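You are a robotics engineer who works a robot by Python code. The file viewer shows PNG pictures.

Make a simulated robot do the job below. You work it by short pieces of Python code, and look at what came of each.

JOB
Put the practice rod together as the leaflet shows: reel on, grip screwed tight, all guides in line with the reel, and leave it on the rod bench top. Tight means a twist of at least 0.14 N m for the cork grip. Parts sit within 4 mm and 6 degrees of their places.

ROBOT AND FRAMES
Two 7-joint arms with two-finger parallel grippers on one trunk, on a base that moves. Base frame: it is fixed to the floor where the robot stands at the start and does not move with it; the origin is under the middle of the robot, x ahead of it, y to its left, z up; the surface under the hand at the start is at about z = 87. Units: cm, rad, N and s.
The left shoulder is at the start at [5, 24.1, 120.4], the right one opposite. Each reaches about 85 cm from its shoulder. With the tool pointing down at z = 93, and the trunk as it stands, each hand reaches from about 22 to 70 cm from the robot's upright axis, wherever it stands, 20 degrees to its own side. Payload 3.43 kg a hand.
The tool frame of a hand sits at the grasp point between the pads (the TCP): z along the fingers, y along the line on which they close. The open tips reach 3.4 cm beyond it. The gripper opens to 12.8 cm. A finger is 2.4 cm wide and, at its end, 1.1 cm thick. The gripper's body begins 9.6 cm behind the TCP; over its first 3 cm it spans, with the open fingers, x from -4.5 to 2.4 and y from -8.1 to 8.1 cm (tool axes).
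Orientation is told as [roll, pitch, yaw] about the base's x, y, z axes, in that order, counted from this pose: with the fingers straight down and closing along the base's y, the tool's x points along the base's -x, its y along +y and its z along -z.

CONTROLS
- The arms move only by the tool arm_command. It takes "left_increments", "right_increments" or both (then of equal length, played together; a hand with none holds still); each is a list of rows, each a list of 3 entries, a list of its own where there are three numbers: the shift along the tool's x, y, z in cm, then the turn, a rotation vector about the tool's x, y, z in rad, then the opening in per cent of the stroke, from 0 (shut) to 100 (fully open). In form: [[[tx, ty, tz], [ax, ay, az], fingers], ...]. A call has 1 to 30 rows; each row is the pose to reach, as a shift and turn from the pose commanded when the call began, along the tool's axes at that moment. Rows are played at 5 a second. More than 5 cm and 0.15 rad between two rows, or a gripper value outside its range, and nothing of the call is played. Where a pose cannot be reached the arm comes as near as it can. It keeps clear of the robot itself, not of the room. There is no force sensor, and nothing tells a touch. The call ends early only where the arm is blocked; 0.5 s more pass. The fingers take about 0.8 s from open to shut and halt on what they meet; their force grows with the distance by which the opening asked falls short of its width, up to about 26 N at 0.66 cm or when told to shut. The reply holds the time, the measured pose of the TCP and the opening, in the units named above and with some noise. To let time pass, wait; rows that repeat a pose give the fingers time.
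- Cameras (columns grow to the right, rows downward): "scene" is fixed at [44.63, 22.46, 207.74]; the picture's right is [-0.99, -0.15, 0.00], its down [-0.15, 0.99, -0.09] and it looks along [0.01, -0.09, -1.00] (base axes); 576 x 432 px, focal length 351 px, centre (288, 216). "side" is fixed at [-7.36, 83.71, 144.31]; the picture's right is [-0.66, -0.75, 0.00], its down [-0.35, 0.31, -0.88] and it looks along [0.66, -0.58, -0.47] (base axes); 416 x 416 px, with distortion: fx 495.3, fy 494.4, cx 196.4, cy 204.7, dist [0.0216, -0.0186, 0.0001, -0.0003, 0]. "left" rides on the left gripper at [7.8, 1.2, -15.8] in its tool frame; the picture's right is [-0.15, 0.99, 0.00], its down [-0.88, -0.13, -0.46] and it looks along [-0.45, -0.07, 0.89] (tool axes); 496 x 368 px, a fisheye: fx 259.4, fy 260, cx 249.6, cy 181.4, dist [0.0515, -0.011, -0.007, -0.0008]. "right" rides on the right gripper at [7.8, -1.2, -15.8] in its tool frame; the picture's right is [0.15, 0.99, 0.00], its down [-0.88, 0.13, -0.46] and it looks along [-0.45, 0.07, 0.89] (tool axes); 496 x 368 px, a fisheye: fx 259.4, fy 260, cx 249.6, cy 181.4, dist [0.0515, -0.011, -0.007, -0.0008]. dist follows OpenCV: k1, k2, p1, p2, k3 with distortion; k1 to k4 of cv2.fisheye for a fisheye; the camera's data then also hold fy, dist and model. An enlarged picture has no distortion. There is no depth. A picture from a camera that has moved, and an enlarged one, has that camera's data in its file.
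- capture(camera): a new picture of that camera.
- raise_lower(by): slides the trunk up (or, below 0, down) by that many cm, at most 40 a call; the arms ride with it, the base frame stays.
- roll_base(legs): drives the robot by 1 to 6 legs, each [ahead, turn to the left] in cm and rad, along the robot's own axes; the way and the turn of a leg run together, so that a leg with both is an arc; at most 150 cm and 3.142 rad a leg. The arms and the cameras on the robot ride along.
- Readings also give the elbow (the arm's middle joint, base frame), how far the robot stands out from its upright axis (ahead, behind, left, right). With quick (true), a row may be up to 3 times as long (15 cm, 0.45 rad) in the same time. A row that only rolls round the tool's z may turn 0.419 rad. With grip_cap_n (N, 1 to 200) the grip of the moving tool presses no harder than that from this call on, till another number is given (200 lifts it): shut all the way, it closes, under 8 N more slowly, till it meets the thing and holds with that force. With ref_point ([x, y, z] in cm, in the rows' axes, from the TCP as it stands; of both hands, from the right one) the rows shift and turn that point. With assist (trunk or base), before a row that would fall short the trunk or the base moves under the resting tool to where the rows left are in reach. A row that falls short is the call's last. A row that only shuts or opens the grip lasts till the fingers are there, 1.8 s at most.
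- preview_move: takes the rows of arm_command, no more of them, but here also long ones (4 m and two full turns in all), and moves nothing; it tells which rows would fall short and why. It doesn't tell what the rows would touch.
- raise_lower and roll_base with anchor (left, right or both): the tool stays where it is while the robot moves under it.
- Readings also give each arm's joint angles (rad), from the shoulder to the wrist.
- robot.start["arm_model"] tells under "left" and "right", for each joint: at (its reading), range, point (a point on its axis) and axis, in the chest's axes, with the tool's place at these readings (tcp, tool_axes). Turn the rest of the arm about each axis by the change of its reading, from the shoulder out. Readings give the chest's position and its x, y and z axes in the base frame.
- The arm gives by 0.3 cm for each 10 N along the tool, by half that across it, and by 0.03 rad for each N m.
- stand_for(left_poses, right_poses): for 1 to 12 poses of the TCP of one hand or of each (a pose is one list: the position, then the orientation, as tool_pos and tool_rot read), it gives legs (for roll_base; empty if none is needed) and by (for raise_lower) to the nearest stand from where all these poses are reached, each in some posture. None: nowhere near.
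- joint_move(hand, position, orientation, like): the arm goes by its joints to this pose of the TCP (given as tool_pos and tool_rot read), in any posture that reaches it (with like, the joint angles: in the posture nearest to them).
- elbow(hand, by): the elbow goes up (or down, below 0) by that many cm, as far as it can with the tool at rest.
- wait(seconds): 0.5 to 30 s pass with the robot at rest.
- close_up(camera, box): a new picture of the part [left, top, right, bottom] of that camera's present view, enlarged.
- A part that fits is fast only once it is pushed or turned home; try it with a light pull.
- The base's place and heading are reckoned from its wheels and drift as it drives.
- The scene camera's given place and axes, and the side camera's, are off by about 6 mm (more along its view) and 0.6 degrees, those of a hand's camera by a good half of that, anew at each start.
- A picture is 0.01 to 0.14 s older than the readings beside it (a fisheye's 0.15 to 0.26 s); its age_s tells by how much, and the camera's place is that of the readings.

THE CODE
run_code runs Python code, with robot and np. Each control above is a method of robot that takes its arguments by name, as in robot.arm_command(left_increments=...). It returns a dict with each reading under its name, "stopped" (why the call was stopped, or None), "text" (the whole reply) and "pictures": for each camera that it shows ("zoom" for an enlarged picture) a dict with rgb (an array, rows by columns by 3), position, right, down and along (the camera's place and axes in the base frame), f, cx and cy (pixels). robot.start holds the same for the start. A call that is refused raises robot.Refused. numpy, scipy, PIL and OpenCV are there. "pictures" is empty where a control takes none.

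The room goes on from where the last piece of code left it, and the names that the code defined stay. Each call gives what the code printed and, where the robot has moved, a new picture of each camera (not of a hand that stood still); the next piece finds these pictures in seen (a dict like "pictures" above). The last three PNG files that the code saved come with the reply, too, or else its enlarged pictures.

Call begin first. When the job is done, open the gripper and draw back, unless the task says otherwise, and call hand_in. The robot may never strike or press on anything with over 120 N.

Request:
begin()

```text
The code runs in /workdir/runs/start0.
time: 0.0
left_tool_pos: [42.04, 28.6, 116.35]
left_tool_rot: [0.001, 0.0, -0.001]
left_grip_width: 12.77
left_joint angles: [-0.494, 2.346, 0.75, 1.752, 2.241, -1.541, 0.642]
left_elbow: [17.22, 45.26, 139.46]
right_tool_pos: [43.3, -8.12, 111.38]
right_tool_rot: [0.001, 0.0, 0.001]
right_grip_width: 12.83
right_joint angles: [1.689, 0.408, -1.255, 1.667, -1.421, 1.918, -1.84]
right_elbow: [33.9, -34.49, 124.64]
trunk travel left (down, up): [-37.5, 2.6]
robot x, y, heading: [-0.11, 0.08, -0.0]
stands out: [47.8, 28.0, 52.8, 41.2]
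chest position: [0.05, -0.05, 120.39]
chest axes: [[1.0, 0.0, 0.0], [0.0, 1.0, 0.0], [0.0, 0.0, 1.0]]
at 0 s; pictures: scene, right, left, side
```

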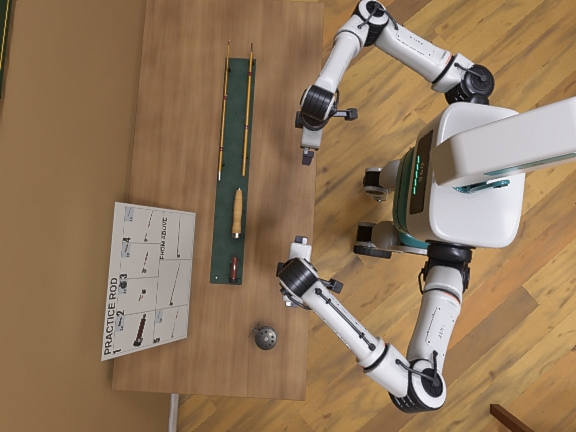

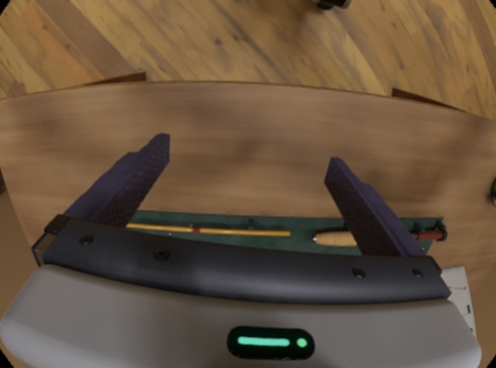

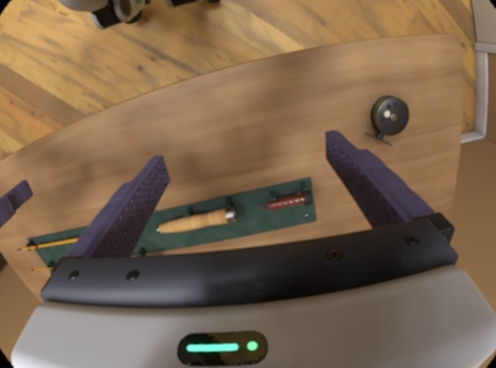

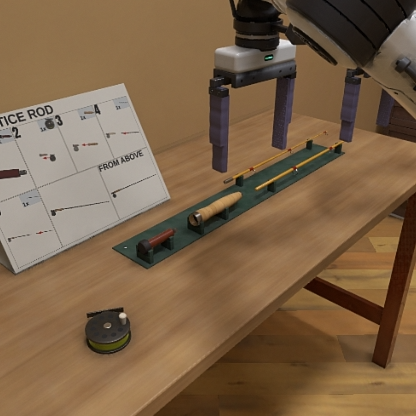

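```python
from PIL import Image
import cv2, time
def sv(name, rgb, rot=0):
    im=Image.fromarray(np.asarray(rgb).astype(np.uint8))
    if rot: im=im.rotate(rot,expand=True)
    im.save(name)
r=robot.close_up(camera="scene", box=[95,195,205,370])
z=r['pictures']['zoom']; print(z['rgb'].shape, {k:v for k,v in z.items() if k!='rgb'})
sv('a.png', z['rgb'], -90)
r=robot.close_up(camera="side", box=[0,80,180,280])
sv('b.png', r['pictures']['zoom']['rgb'])
print(robot.start.keys())
print(robot.start['arm_model'])
print(r['text'])
```

```text
(432, 576, 3) {'position': array([ 44.63,  22.46, 207.74]), 'right': array([-0.9892, -0.1465,  0.    ]), 'down': array([-0.1459,  0.9854, -0.0874]), 'along': array([ 0.0128, -0.0864, -0.9962]), 'f': 867.3, 'cx': 628.7, 'cy': 51.8, 'age_s': 0.074}
dict_keys(['stopped', 'text', 'time', 'left_tool_pos', 'left_tool_rot', 'left_grip_width', 'left_joint angles', 'left_elbow', 'right_tool_pos', 'right_tool_rot', 'right_grip_width', 'right_joint angles', 'right_elbow', 'trunk travel left (down, up)', 'robot x, y, heading', 'stands out', 'chest position', 'chest axes', 'pictures', 'arm_model'])
{'left': {'at': [-0.4934, 2.34537, 0.75014, 1.75283, 2.241, -1.54043, 0.64193], 'range': [[-1.15192, 2.96706], [-0.40143, 2.56563], [-2.56563, 2.56563], [0.03491, 2.51327], [-2.86234, 2.86234], [-2.00713, 2.00713], [-3.00197, 3.00197]], 'point': [[5.0, 17.67, 0.0], [5.0, 24.11, 0.0], [8.08, 30.76, 5.73], [17.02, 45.32, 19.26], [25.67, 40.81, 20.21], [42.01, 28.6, 19.6], [42.01, 28.6, 14.1]], 'axis': [[0.0, -1.0, 0.0], [0.8808, 0.0, -0.4736], [-0.3312, -0.7147, -0.616], [0.3529, 0.5117, -0.7834], [-0.8006, 0.5984, 0.0302], [-0.5986, -0.801, 0.0], [-0.0001, 0.0001, 1.0]], 'slides': [False, False, False, False, False, False, False], 'tcp': [42.01, 28.6, -4.0],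 'tool_axes': [[-1.0, 0.0, -0.0001], [0.0, 1.0, -0.0001], [0.0001, -0.0001, -1.0]]}, 'right': {'at': [1.68878, 0.40823, -1.25524, 1.66679, -1.42, 1.91829, -1.83905], 'range': [[-1.15192, 2.96706], [-0.40143, 2.56563], [-2.56563, 2.56563], [0.03491, 2.51327], [-2.86234, 2.86234], [-2.00713, 2.00713], [-3.00197, 3.00197]], 'point': [[5.0, -17.68, 0.0], [5.0, -24.12, 0.0], [13.48, -27.81, 1.0], [33.93, -34.68, 4.05], [38.2, -26.6, 7.61], [43.29, -8.1, 14.55], [43.29, -8.1, 9.05]], 'axis': [[0.0, -1.0, 0.0], [0.1177, 0.0, -0.9931], [0.9115, -0.3969, 0.108], [-0.2342, -0.2848, 0.9295], [0.2493, 0.9066, 0.3406], [-0.9642, 0.2651, 0.0], [0.0, 0.0001, -1.0]], 'slides': [False, False, False, False, False, False, False], 'tcp': [43.29, -8.1, -9.05], 'tool_axes': [[-1.0, 0.0001, 0.0], [0.0001, 1.0, 0.0001], [0.0, 0.0001, -1.0]]}}
2.08 times; it has an f, cx and cy of its own
at 0 s; pictures: a.png, b.png
```

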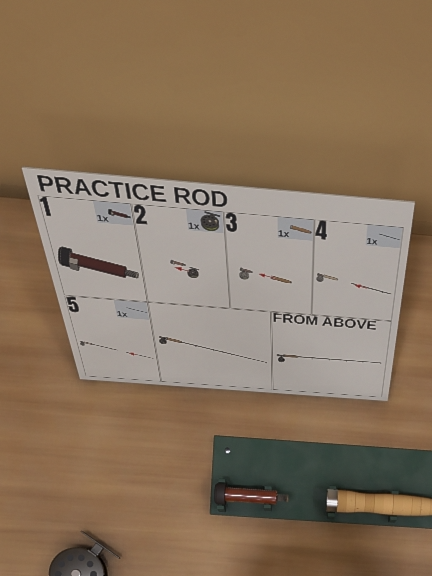

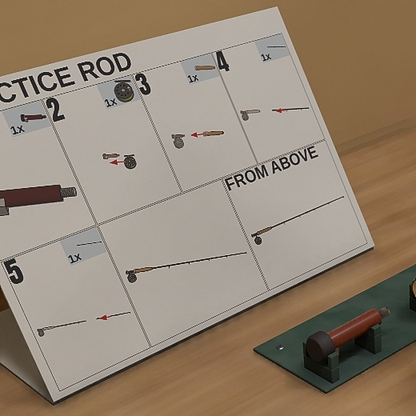

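```python
def cu(cam, box, name, rot=0, scale=1):
    r=robot.close_up(camera=cam, box=box)
    z=r['pictures']['zoom']
    im=Image.fromarray(np.asarray(z['rgb']).astype(np.uint8))
    if rot: im=im.rotate(rot,expand=True)
    if scale!=1: im=im.resize((int(im.width*scale),int(im.height*scale)),Image.LANCZOS)
    im.save(name)
    return z
cu("scene",[105,280,160,360],'a.png',-90,2)
cu("scene",[112,205,167,285],'b.png',-90,2)
cu("scene",[145,270,200,350],'c.png',-90,2);
```

```text
at 0 s; pictures: a.png, b.png, c.png
```

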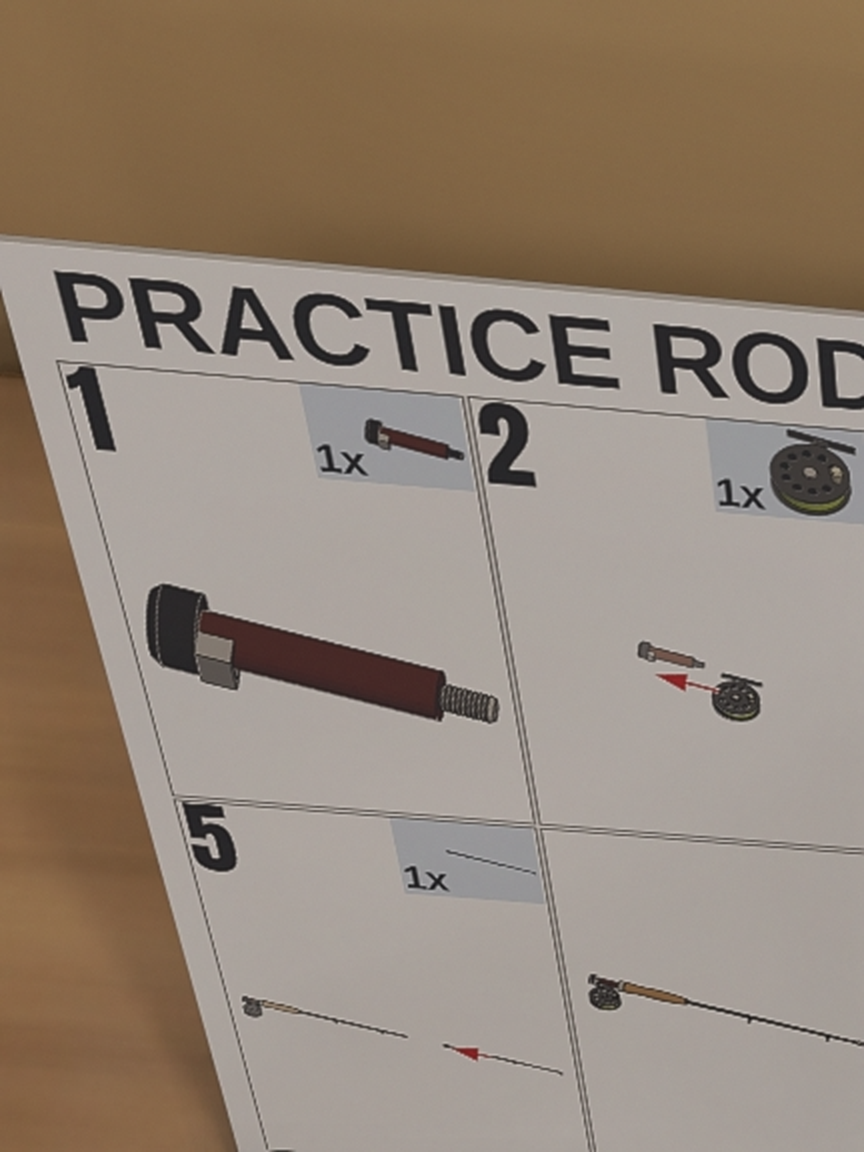

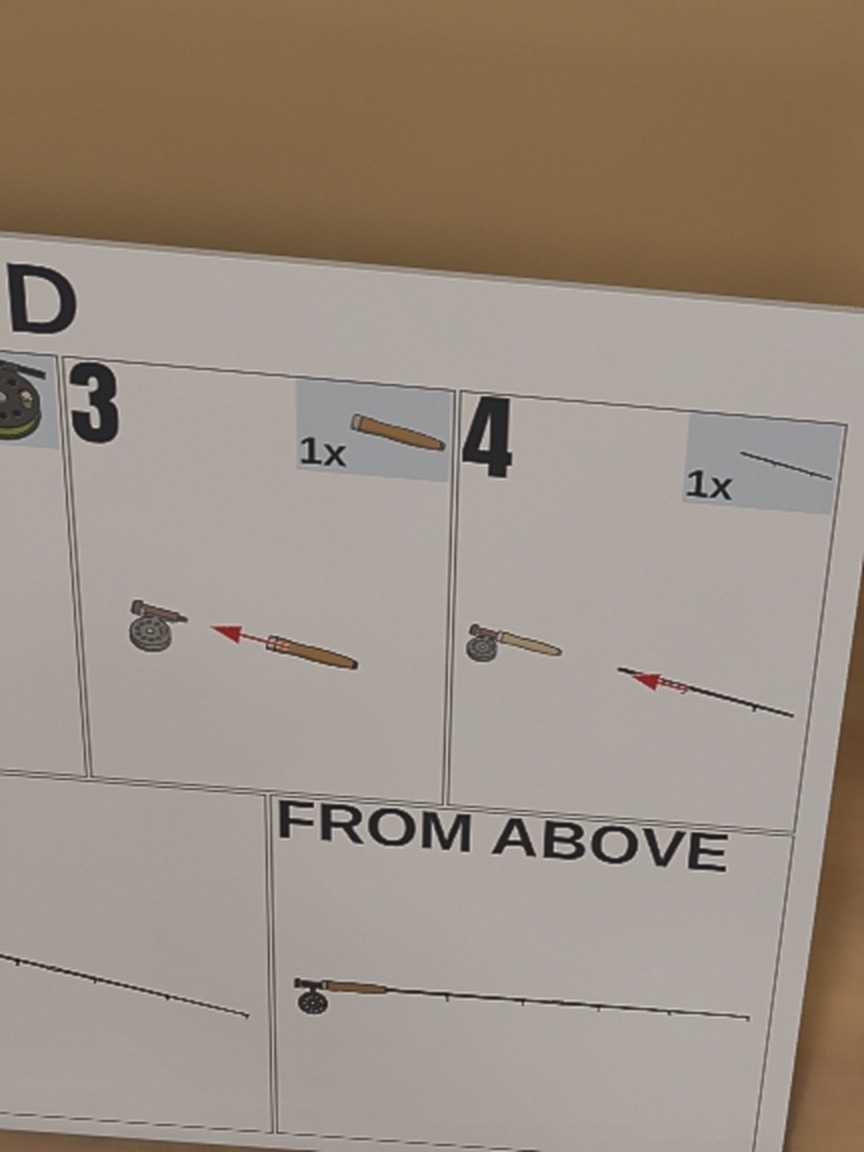

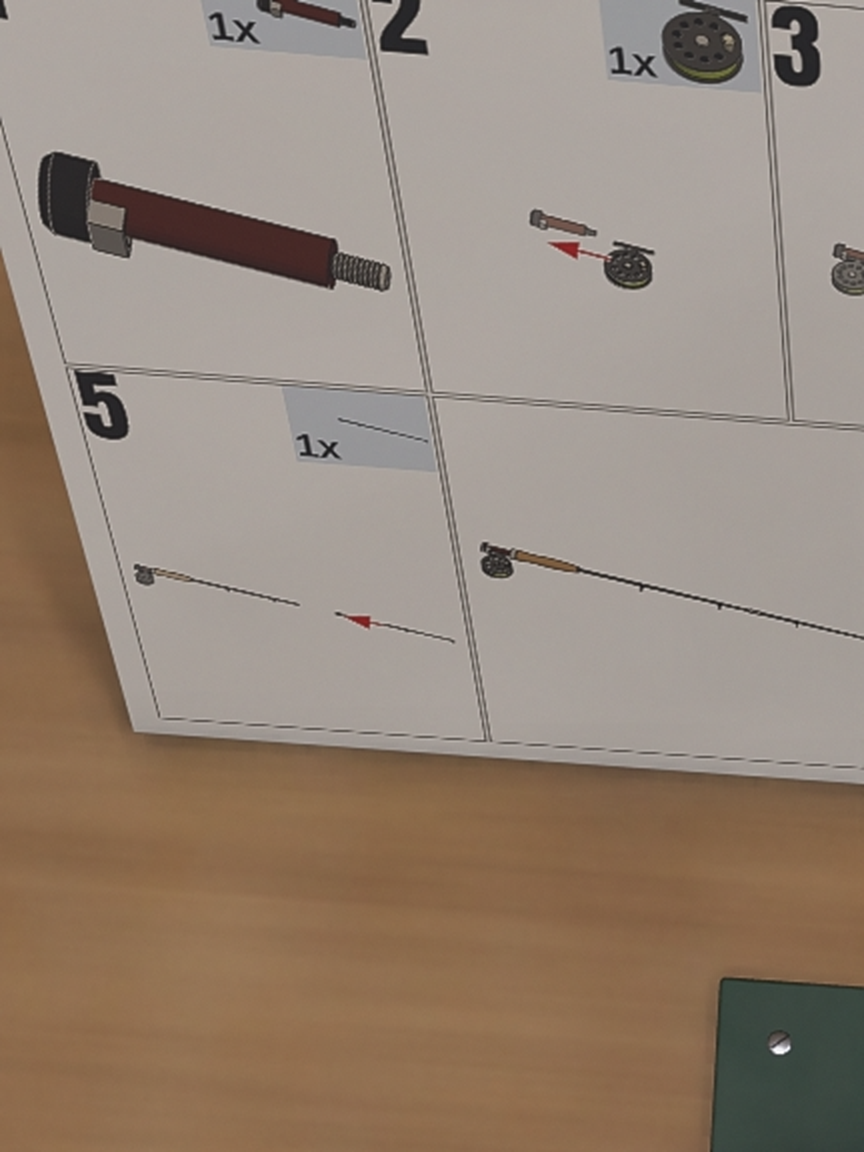

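```python
cu("side",[0,110,70,180],'a.png',0,2)
cu("side",[65,95,135,165],'b.png',0,2)
cu("side",[95,140,165,210],'c.png',0,2);
```

```text
at 0 s; pictures: a.png, b.png, c.png
```

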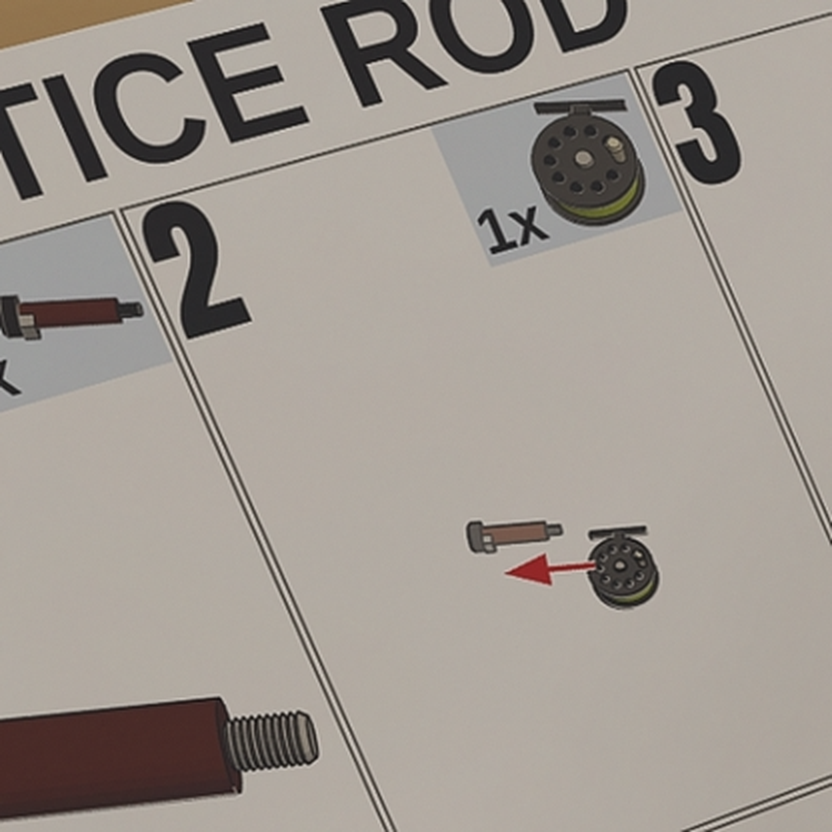

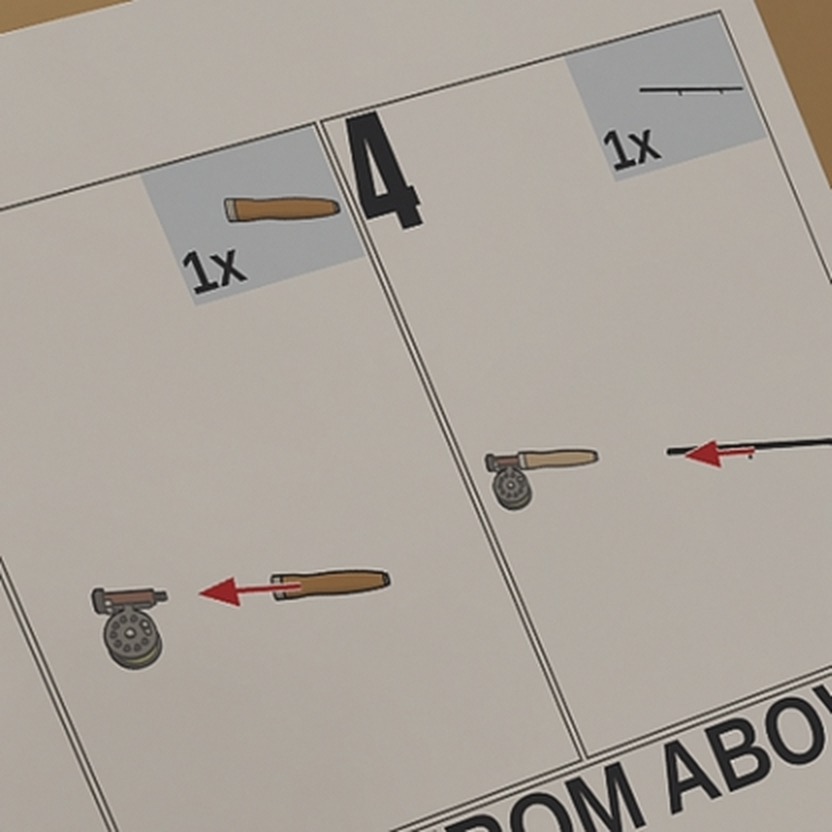

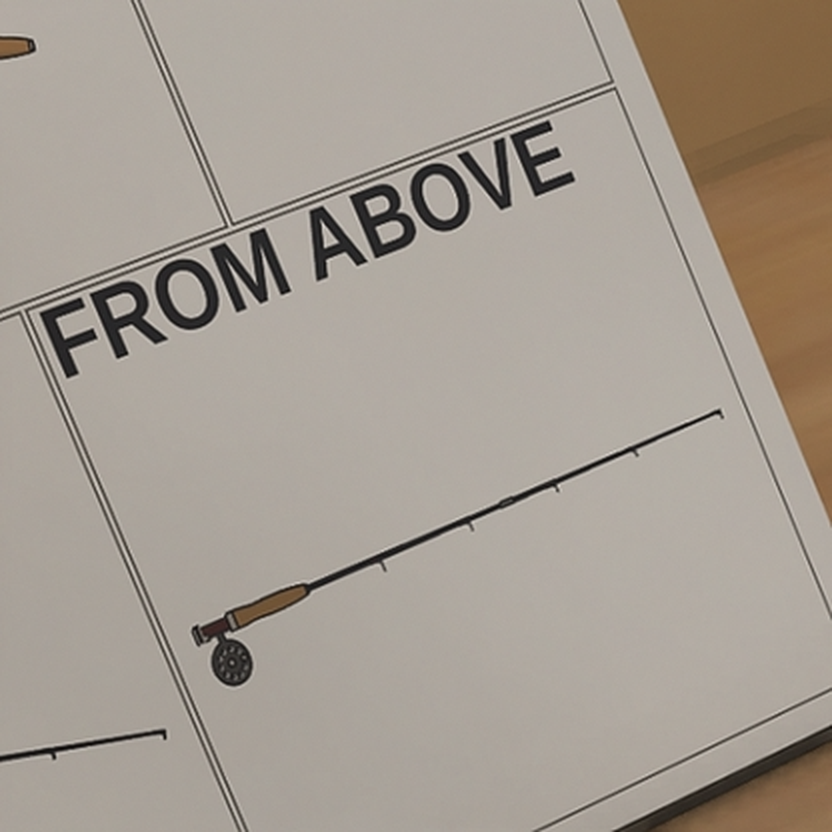

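```python
cu("scene",[195,230,275,290],'a.png',0,2)
cu("scene",[195,175,275,235],'b.png',0,2)
cu("scene",[225,308,305,368],'c.png',0,2);
```

```text
at 0 s; pictures: a.png, b.png, c.png
```

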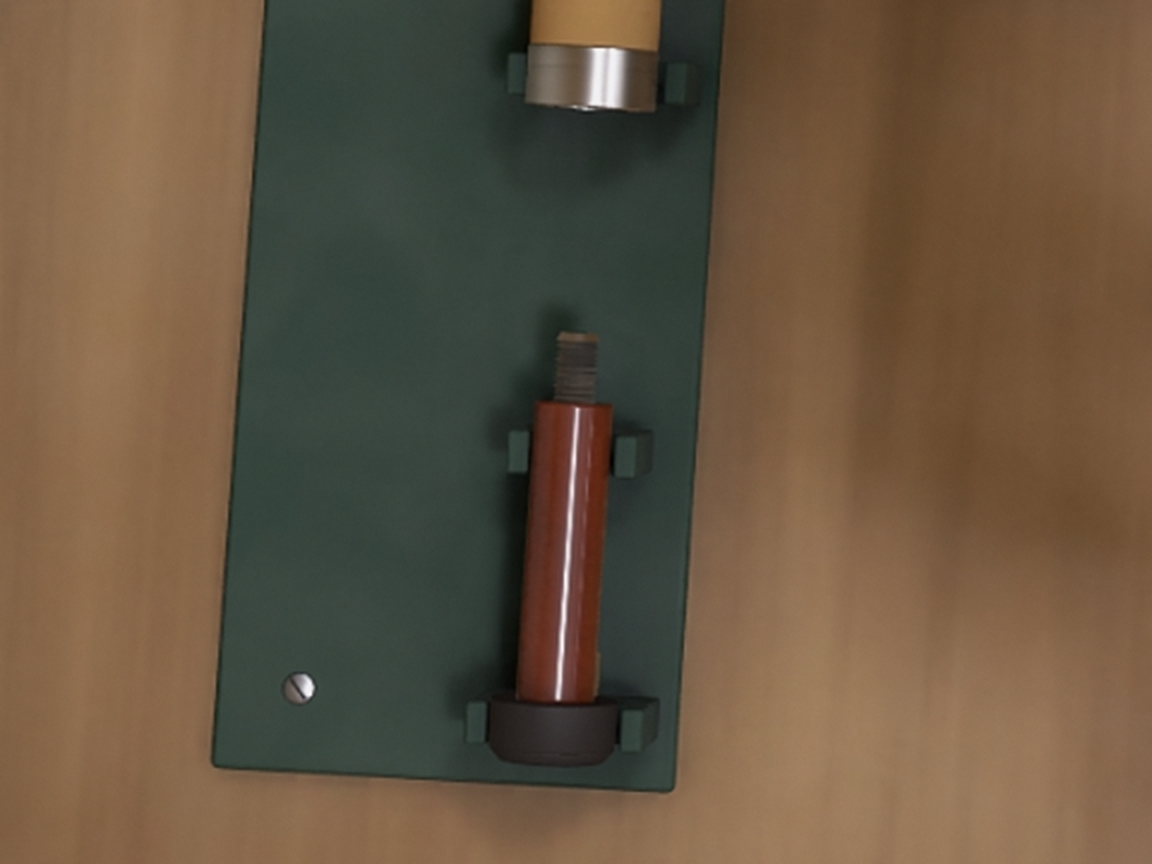

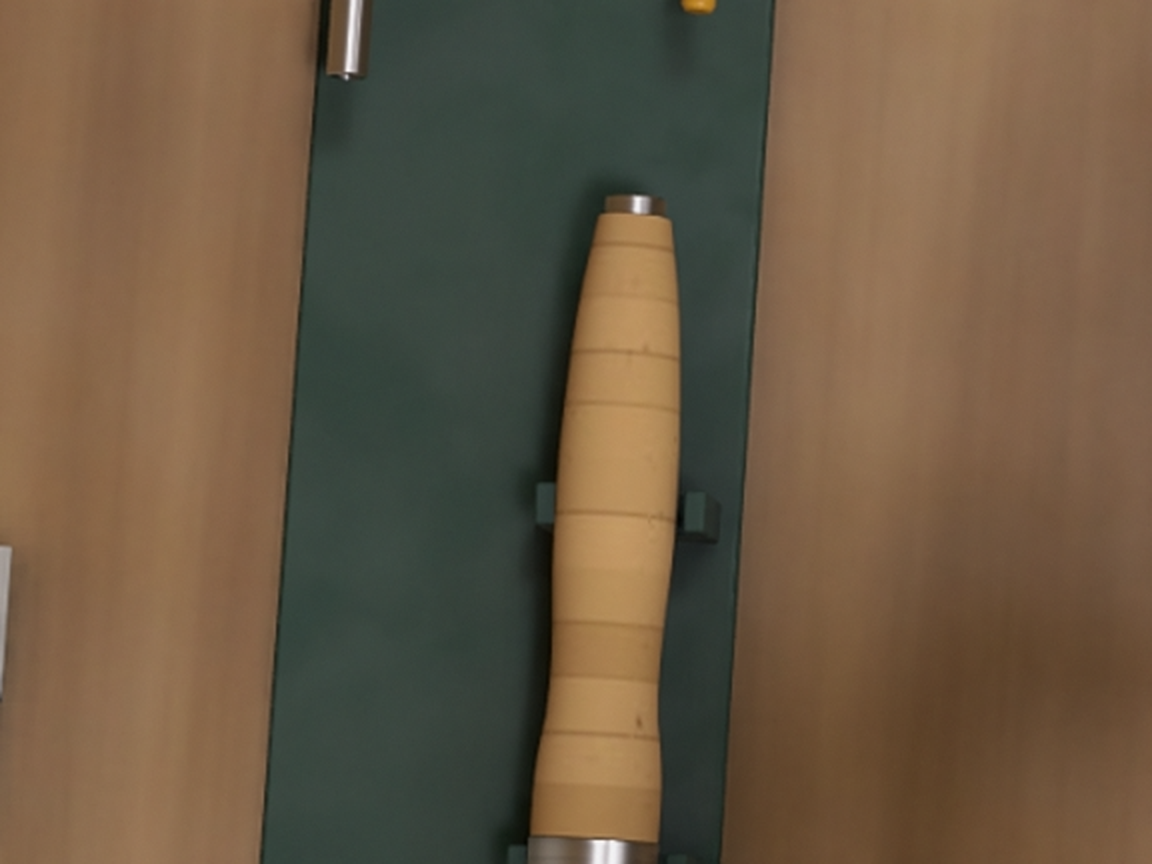

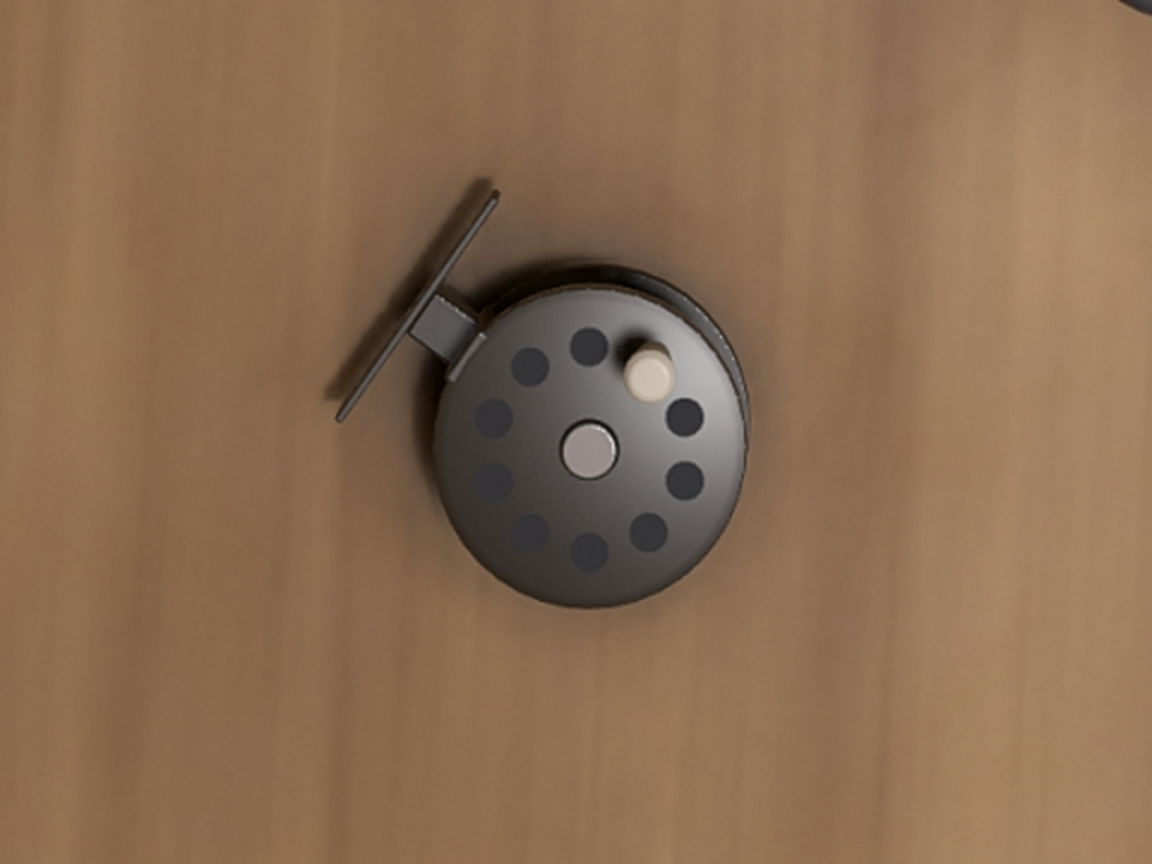

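```python
cu("side",[120,210,190,280],'a.png',0,2)
cu("side",[180,175,250,245],'b.png',0,2)
cu("side",[72,295,142,365],'c.png',0,2);
```

```text
at 0 s; pictures: a.png, b.png, c.png
```

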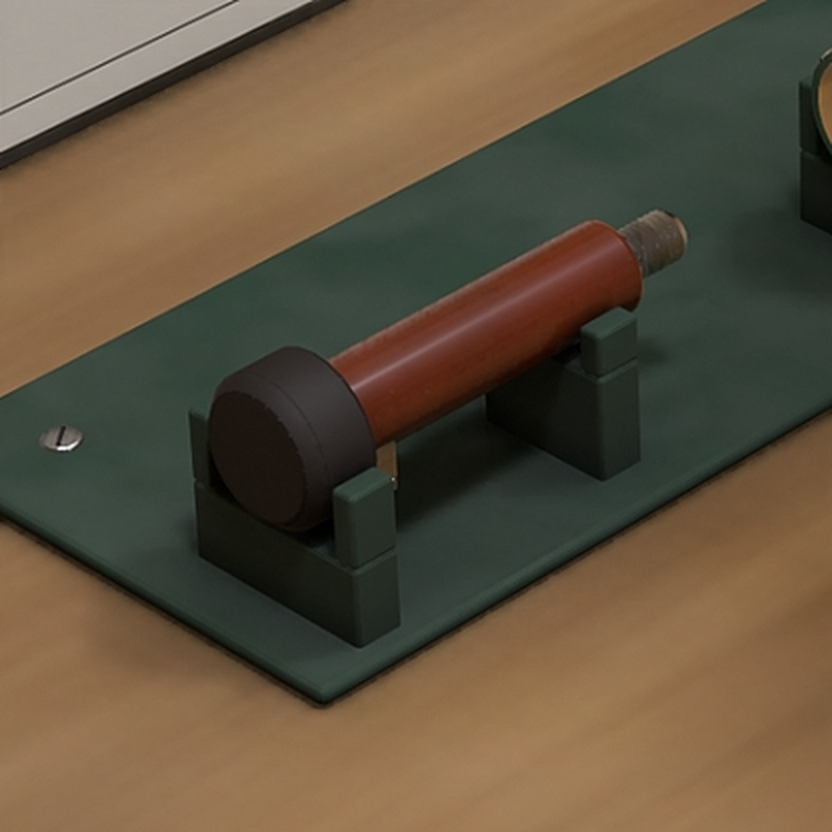

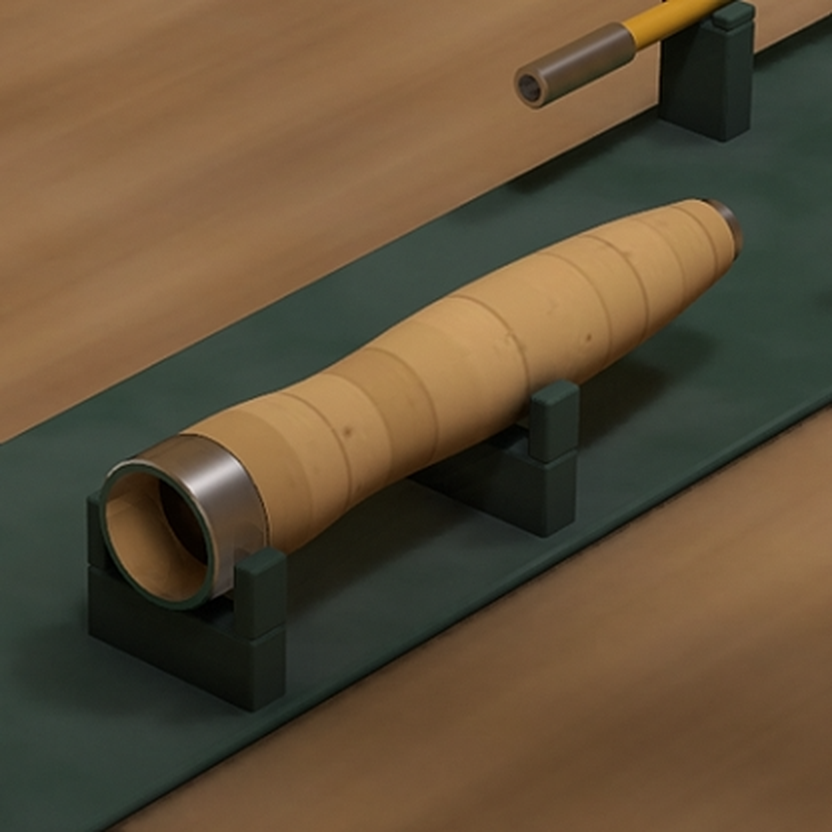

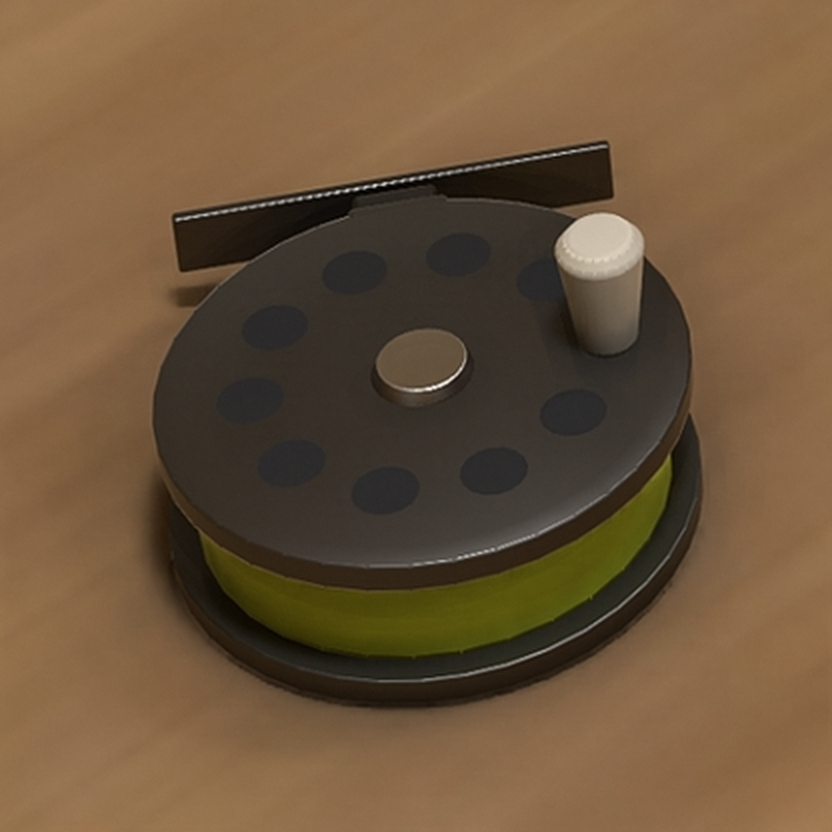

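```python
cu("scene",[190,30,290,110],'a.png',0,2)
cu("scene",[190,105,290,185],'b.png',0,2)
cu("side",[215,105,355,215],'c.png',0,2);
```

```text
at 0 s; pictures: a.png, b.png, c.png
```

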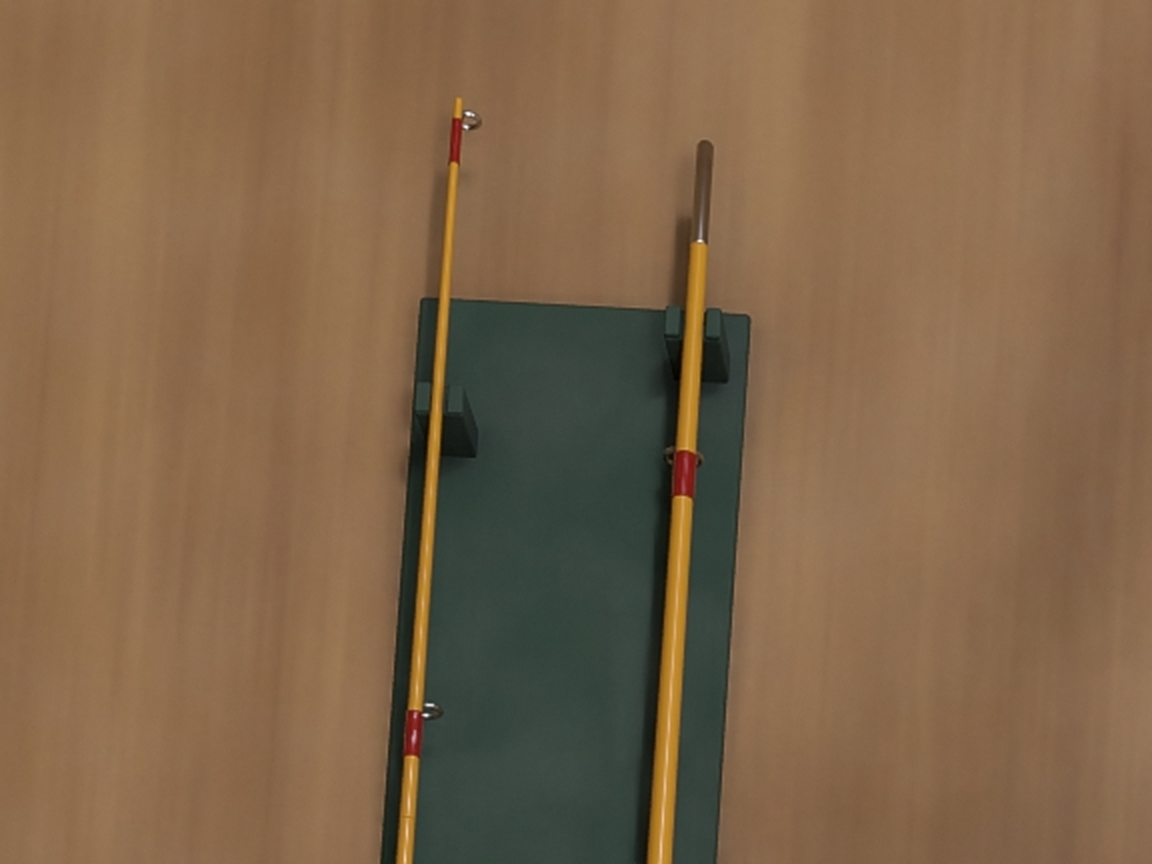

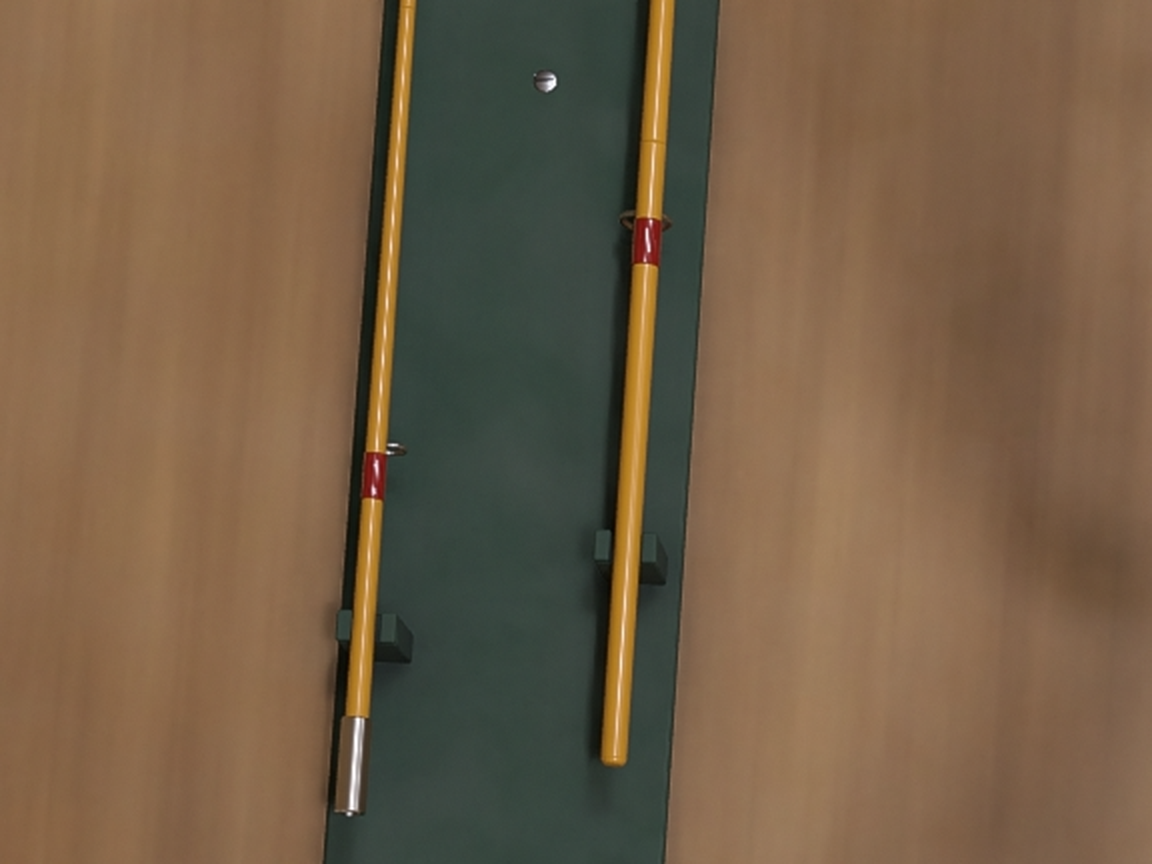

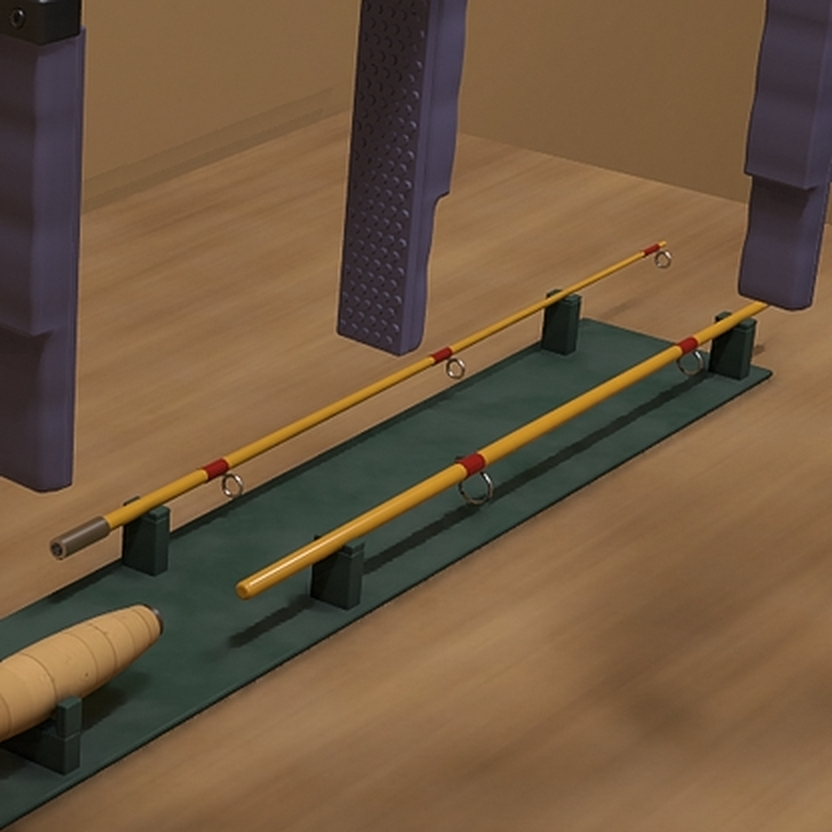

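```python
from scipy.spatial.transform import Rotation as Rot
from scipy.optimize import least_squares
np.set_printoptions(precision=3,suppress=True,linewidth=150)
R0=np.diag([-1.,1,-1])
def rpy2R(r): return Rot.from_euler('xyz',r).as_matrix()@R0
def R2rpy(R): return Rot.from_matrix(R@R0.T).as_euler('xyz')
def rv(v): return Rot.from_rotvec(np.array(v,float)).as_matrix()
def Rx(a): return rv([a,0,0])
def Ry(a): return rv([0,a,0])
def Rz(a): return rv([0,0,a])
def unit(v): v=np.array(v,float); return v/np.linalg.norm(v)
def meta(z): return {k:v for k,v in z.items() if k!='rgb'}
def ray0(z,u,v,scale=1):
    u=(u+0.5)/scale-0.5; v=(v+0.5)/scale-0.5
    d=z['along']+z['right']*(u-z['cx'])/z['f']+z['down']*(v-z['cy'])/z['f']
    return np.array(z['position']),unit(d)
def tri(rays):
    A=np.zeros((3,3));b=np.zeros(3)
    for o,d in rays:
        M=np.eye(3)-np.outer(d,d);A+=M;b+=M@o
    p=np.linalg.solve(A,b)
    return p,[round(float(np.linalg.norm(np.cross(p-o,d))),3) for o,d in rays]
def onz(ray,z): o,d=ray; return o+d*(z-o[2])/d[2]
def Z(cam,box): return robot.close_up(camera=cam,box=box)['pictures']['zoom']
s1=Z("scene",[195,230,275,290]); s2=Z("scene",[195,175,275,235]); s3=Z("scene",[225,308,305,368]); s4=Z("scene",[190,30,290,110]); s5=Z("scene",[190,105,290,185])
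d1=Z("side",[120,210,190,280]); d2=Z("side",[180,175,250,245]); d3=Z("side",[72,295,142,365]); d4=Z("side",[215,105,355,215])
print(meta(s1)); print(meta(d1))
T=lambda a,pa,b,pb: tri([ray0(a,*pa,2),ray0(b,*pb,2)])
print('screw',T(s1,(298,688),d1,(61,437)))
print('mat corner',T(s1,(673,790),d1,(325,700)))
print('cap end',T(s1,(551,760),d1,(258,460)))
print('stud end',T(s1,(578,333),d1,(670,232)))
print('cork ring',T(s1,(591,106),d2,(157,537)))
print('cork tip',T(s2,(636,197),d2,(722,228)))
print('reel hub',T(s3,(589,450),d3,(421,358)))
print('reel knob',T(s3,(650,376),d3,(599,235)))
print('foot1',T(s3,(338,420),d3,(173,215)), 'foot2',T(s3,(497,193),d3,(607,143)))
print('mid butt',T(s5,(614,765),d4,(243,591)))
print('tip ferrule',T(s5,(349,813),d4,(57,549)))
print('tip end',T(s4,(459,98),d4,(665,243)))
print('mid wrap2',T(s4,(685,474),d4,(687,345)))
print('mid end',onz(ray0(s4,705,141,2),91))
print(meta(robot.start['pictures']['left']))
```

```text
{'position': array([ 44.63,  22.46, 207.74]), 'right': array([-0.989, -0.146,  0.   ]), 'down': array([-0.146,  0.985, -0.087]), 'along': array([ 0.013, -0.086, -0.996]), 'f': 2529.7, 'cx': 669.6, 'cy': -100.8, 'age_s': 0.074}
{'position': array([ -7.36,  83.71, 144.31]), 'right': array([-0.661, -0.75 ,  0.   ]), 'down': array([-0.353,  0.311, -0.882]), 'along': array([ 0.662, -0.583, -0.471]), 'f': 2939.8, 'cx': 453.5, 'cy': -31.4, 'age_s': 0.09}
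screw (array([67.667, 36.789, 87.608]), [0.567, 0.567])
mat corner (array([58.584, 37.811, 87.321]), [0.506, 0.506])
cap end (array([61.088, 37.157, 90.529]), [0.508, 0.508])
stud end (array([62.044, 27.476, 90.683]), [0.543, 0.543])
cork ring (array([62.601, 22.295, 90.728]), [0.574, 0.574])
cork tip (array([64.115,  5.992, 91.051]), [0.549, 0.549])
reel hub (array([47.662, 53.688, 89.665]), [0.448, 0.448])
reel knob (array([46.518, 51.456, 91.276]), [0.443, 0.443])
foot1 (array([53.494, 54.165, 88.673]), [0.482, 0.482]) foot2 (array([50.714, 48.619, 88.662]), [0.527, 0.527])
mid butt (array([63.384,  1.494, 91.147]), [0.59, 0.59])
tip ferrule (array([71.349,  4.216, 91.019]), [0.627, 0.627])
tip end (array([ 75.956, -45.028,  91.733]), [0.797, 0.797])
mid wrap2 (array([ 66.762, -33.792,  91.662]), [0.694, 0.694])
mid end [ 67.446 -45.703  91.   ]
{'position': array([ 34.25,  29.84, 132.2 ]), 'right': array([0.147, 0.989, 0.   ]), 'down': array([ 0.88 , -0.131,  0.457]), 'along': array([ 0.452, -0.067, -0.889]), 'f': 259.4, 'cx': 249.6, 'cy': 181.4, 'fy': 260.0, 'dist': array([ 0.051, -0.011, -0.007, -0.001]), 'model': 'fisheye', 'age_s': 0.182}
at 0 s; pictures: 025_zoom.png, 026_zoom.png, 027_zoom.png
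```

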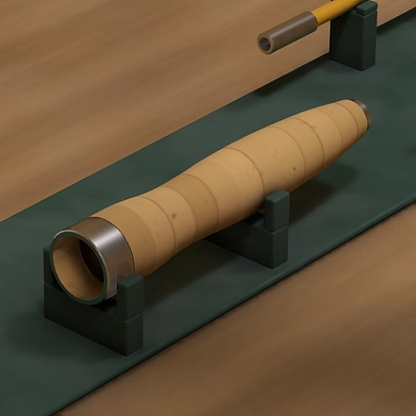

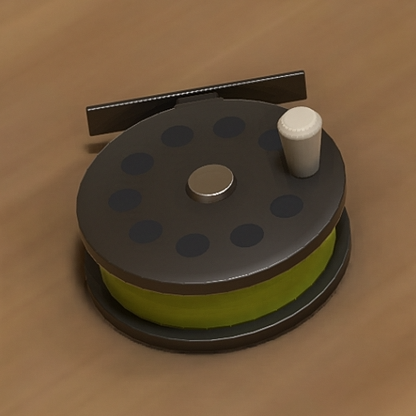

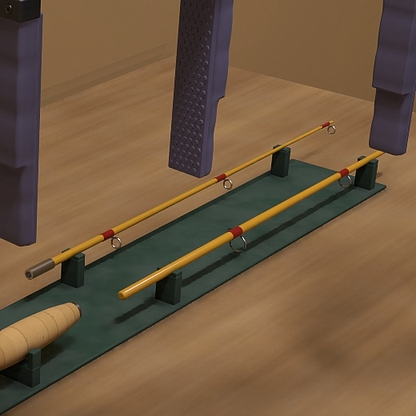

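```python
LAST={}
CMD={}
GRIP={'left':100.,'right':100.}
def upd(r):
    global LAST
    if 'left_tool_pos' in r: LAST=r
    if r.get('stopped'): print('STOPPED:',r['stopped'])
    return r
def pose(h,r=None):
    r=r or LAST
    return np.array(r[h+'_tool_pos'],float),rpy2R(r[h+'_tool_rot'])
def avgpose(n=4):
    P={'left':[],'right':[]}
    for i in range(n):
        r=upd(robot.wait(seconds=0.5))
        for h in P: P[h].append(pose(h,r))
    return {h:(np.mean([p for p,_ in P[h]],0),Rot.from_matrix([R for _,R in P[h]]).mean().as_matrix()) for h in P}
def sync(hs=('left','right'),n=4):
    a=avgpose(n)
    for h in hs: CMD[h]=a[h]
def st():
    for h in ('left','right'):
        p,R=pose(h)
        e=''
        if h in CMD: e='err %s rot %s'%(p-CMD[h][0],Rot.from_matrix(R@CMD[h][1].T).as_rotvec())
        print(h,p,np.array(LAST[h+'_tool_rot']),'w',LAST[h+'_grip_width'],e,'\n    q',np.array(LAST[h+'_joint angles']),'elb',np.array(LAST[h+'_elbow']))
    print('t',LAST['time'],'chest',LAST['chest position'])
r=upd(robot.roll_base(legs=[[10,0]]))
print(r['text'])
for i in range(4):
    r=upd(robot.wait(seconds=0.5)); print(r['left_tool_pos'],r['left_tool_rot'],r['robot x, y, heading'],r['chest position'],r['left_joint angles'])
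r=robot.capture(camera='left'); print(r.keys(), r['text'])
r=robot.close_up(camera='left',box=[340,70,440,150]); print(meta(r['pictures']['zoom']), r['text'])
```

```text
time: 1.0
left_tool_pos: [52.5, 28.57, 116.17]
left_tool_rot: [0.001, 0.004, -0.005]
left_grip_width: 12.77
left_joint angles: [-0.496, 2.346, 0.75, 1.751, 2.243, -1.541, 0.641]
left_elbow: [27.23, 45.31, 139.51]
right_tool_pos: [53.63, -8.15, 111.1]
right_tool_rot: [0.0, 0.005, -0.004]
right_grip_width: 12.83
right_joint angles: [1.688, 0.408, -1.255, 1.665, -1.419, 1.918, -1.84]
right_elbow: [43.92, -34.78, 124.51]
trunk travel left (down, up): [-37.5, 2.6]
robot x, y, heading: [9.78, 0.25, -0.002]
stands out: [48.2, 28.0, 52.8, 41.2]
chest position: [10.36, 0.14, 120.33]
chest axes: [[1.0, -0.0029, -0.0038], [0.0029, 1.0, -0.0001], [0.0038, 0.0001, 1.0]]
[52.17, 28.51, 116.29] [-0.001, 0.001, -0.004] [9.76, 0.25, -0.002] [10.14, 0.08, 120.32] [-0.494, 2.346, 0.75, 1.752, 2.241, -1.541, 0.642]
[52.14, 28.51, 116.33] [-0.001, 0.001, -0.004] [9.78, 0.25, -0.002] [10.12, 0.08, 120.33] [-0.494, 2.346, 0.75, 1.752, 2.241, -1.541, 0.642]
[52.17, 28.51, 116.32] [-0.001, 0.001, -0.004] [9.78, 0.25, -0.002] [10.15, 0.08, 120.33] [-0.494, 2.346, 0.75, 1.752, 2.241, -1.541, 0.642]
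[52.17, 28.51, 116.31] [-0.001, 0.001, -0.004] [9.78, 0.25, -0.002] [10.15, 0.08, 120.32] [-0.494, 2.346, 0.75, 1.752, 2.241, -1.541, 0.642]
dict_keys(['stopped', 'text', 'taken', 'pictures']) taken
{'position': array([ 44.42,  29.8 , 132.28]), 'right': array([ 0.15 ,  0.989, -0.   ]), 'down': array([ 0.879, -0.134,  0.457]), 'along': array([ 0.452, -0.069, -0.89 ]), 'f': 861.0, 'cx': -312.4, 'cy': 537.8, 'age_s': 0.167} 3.32 times; it has an f, cx and cy of its own
at 3 s; pictures: scene, right, left, side, 034_zoom.png
```

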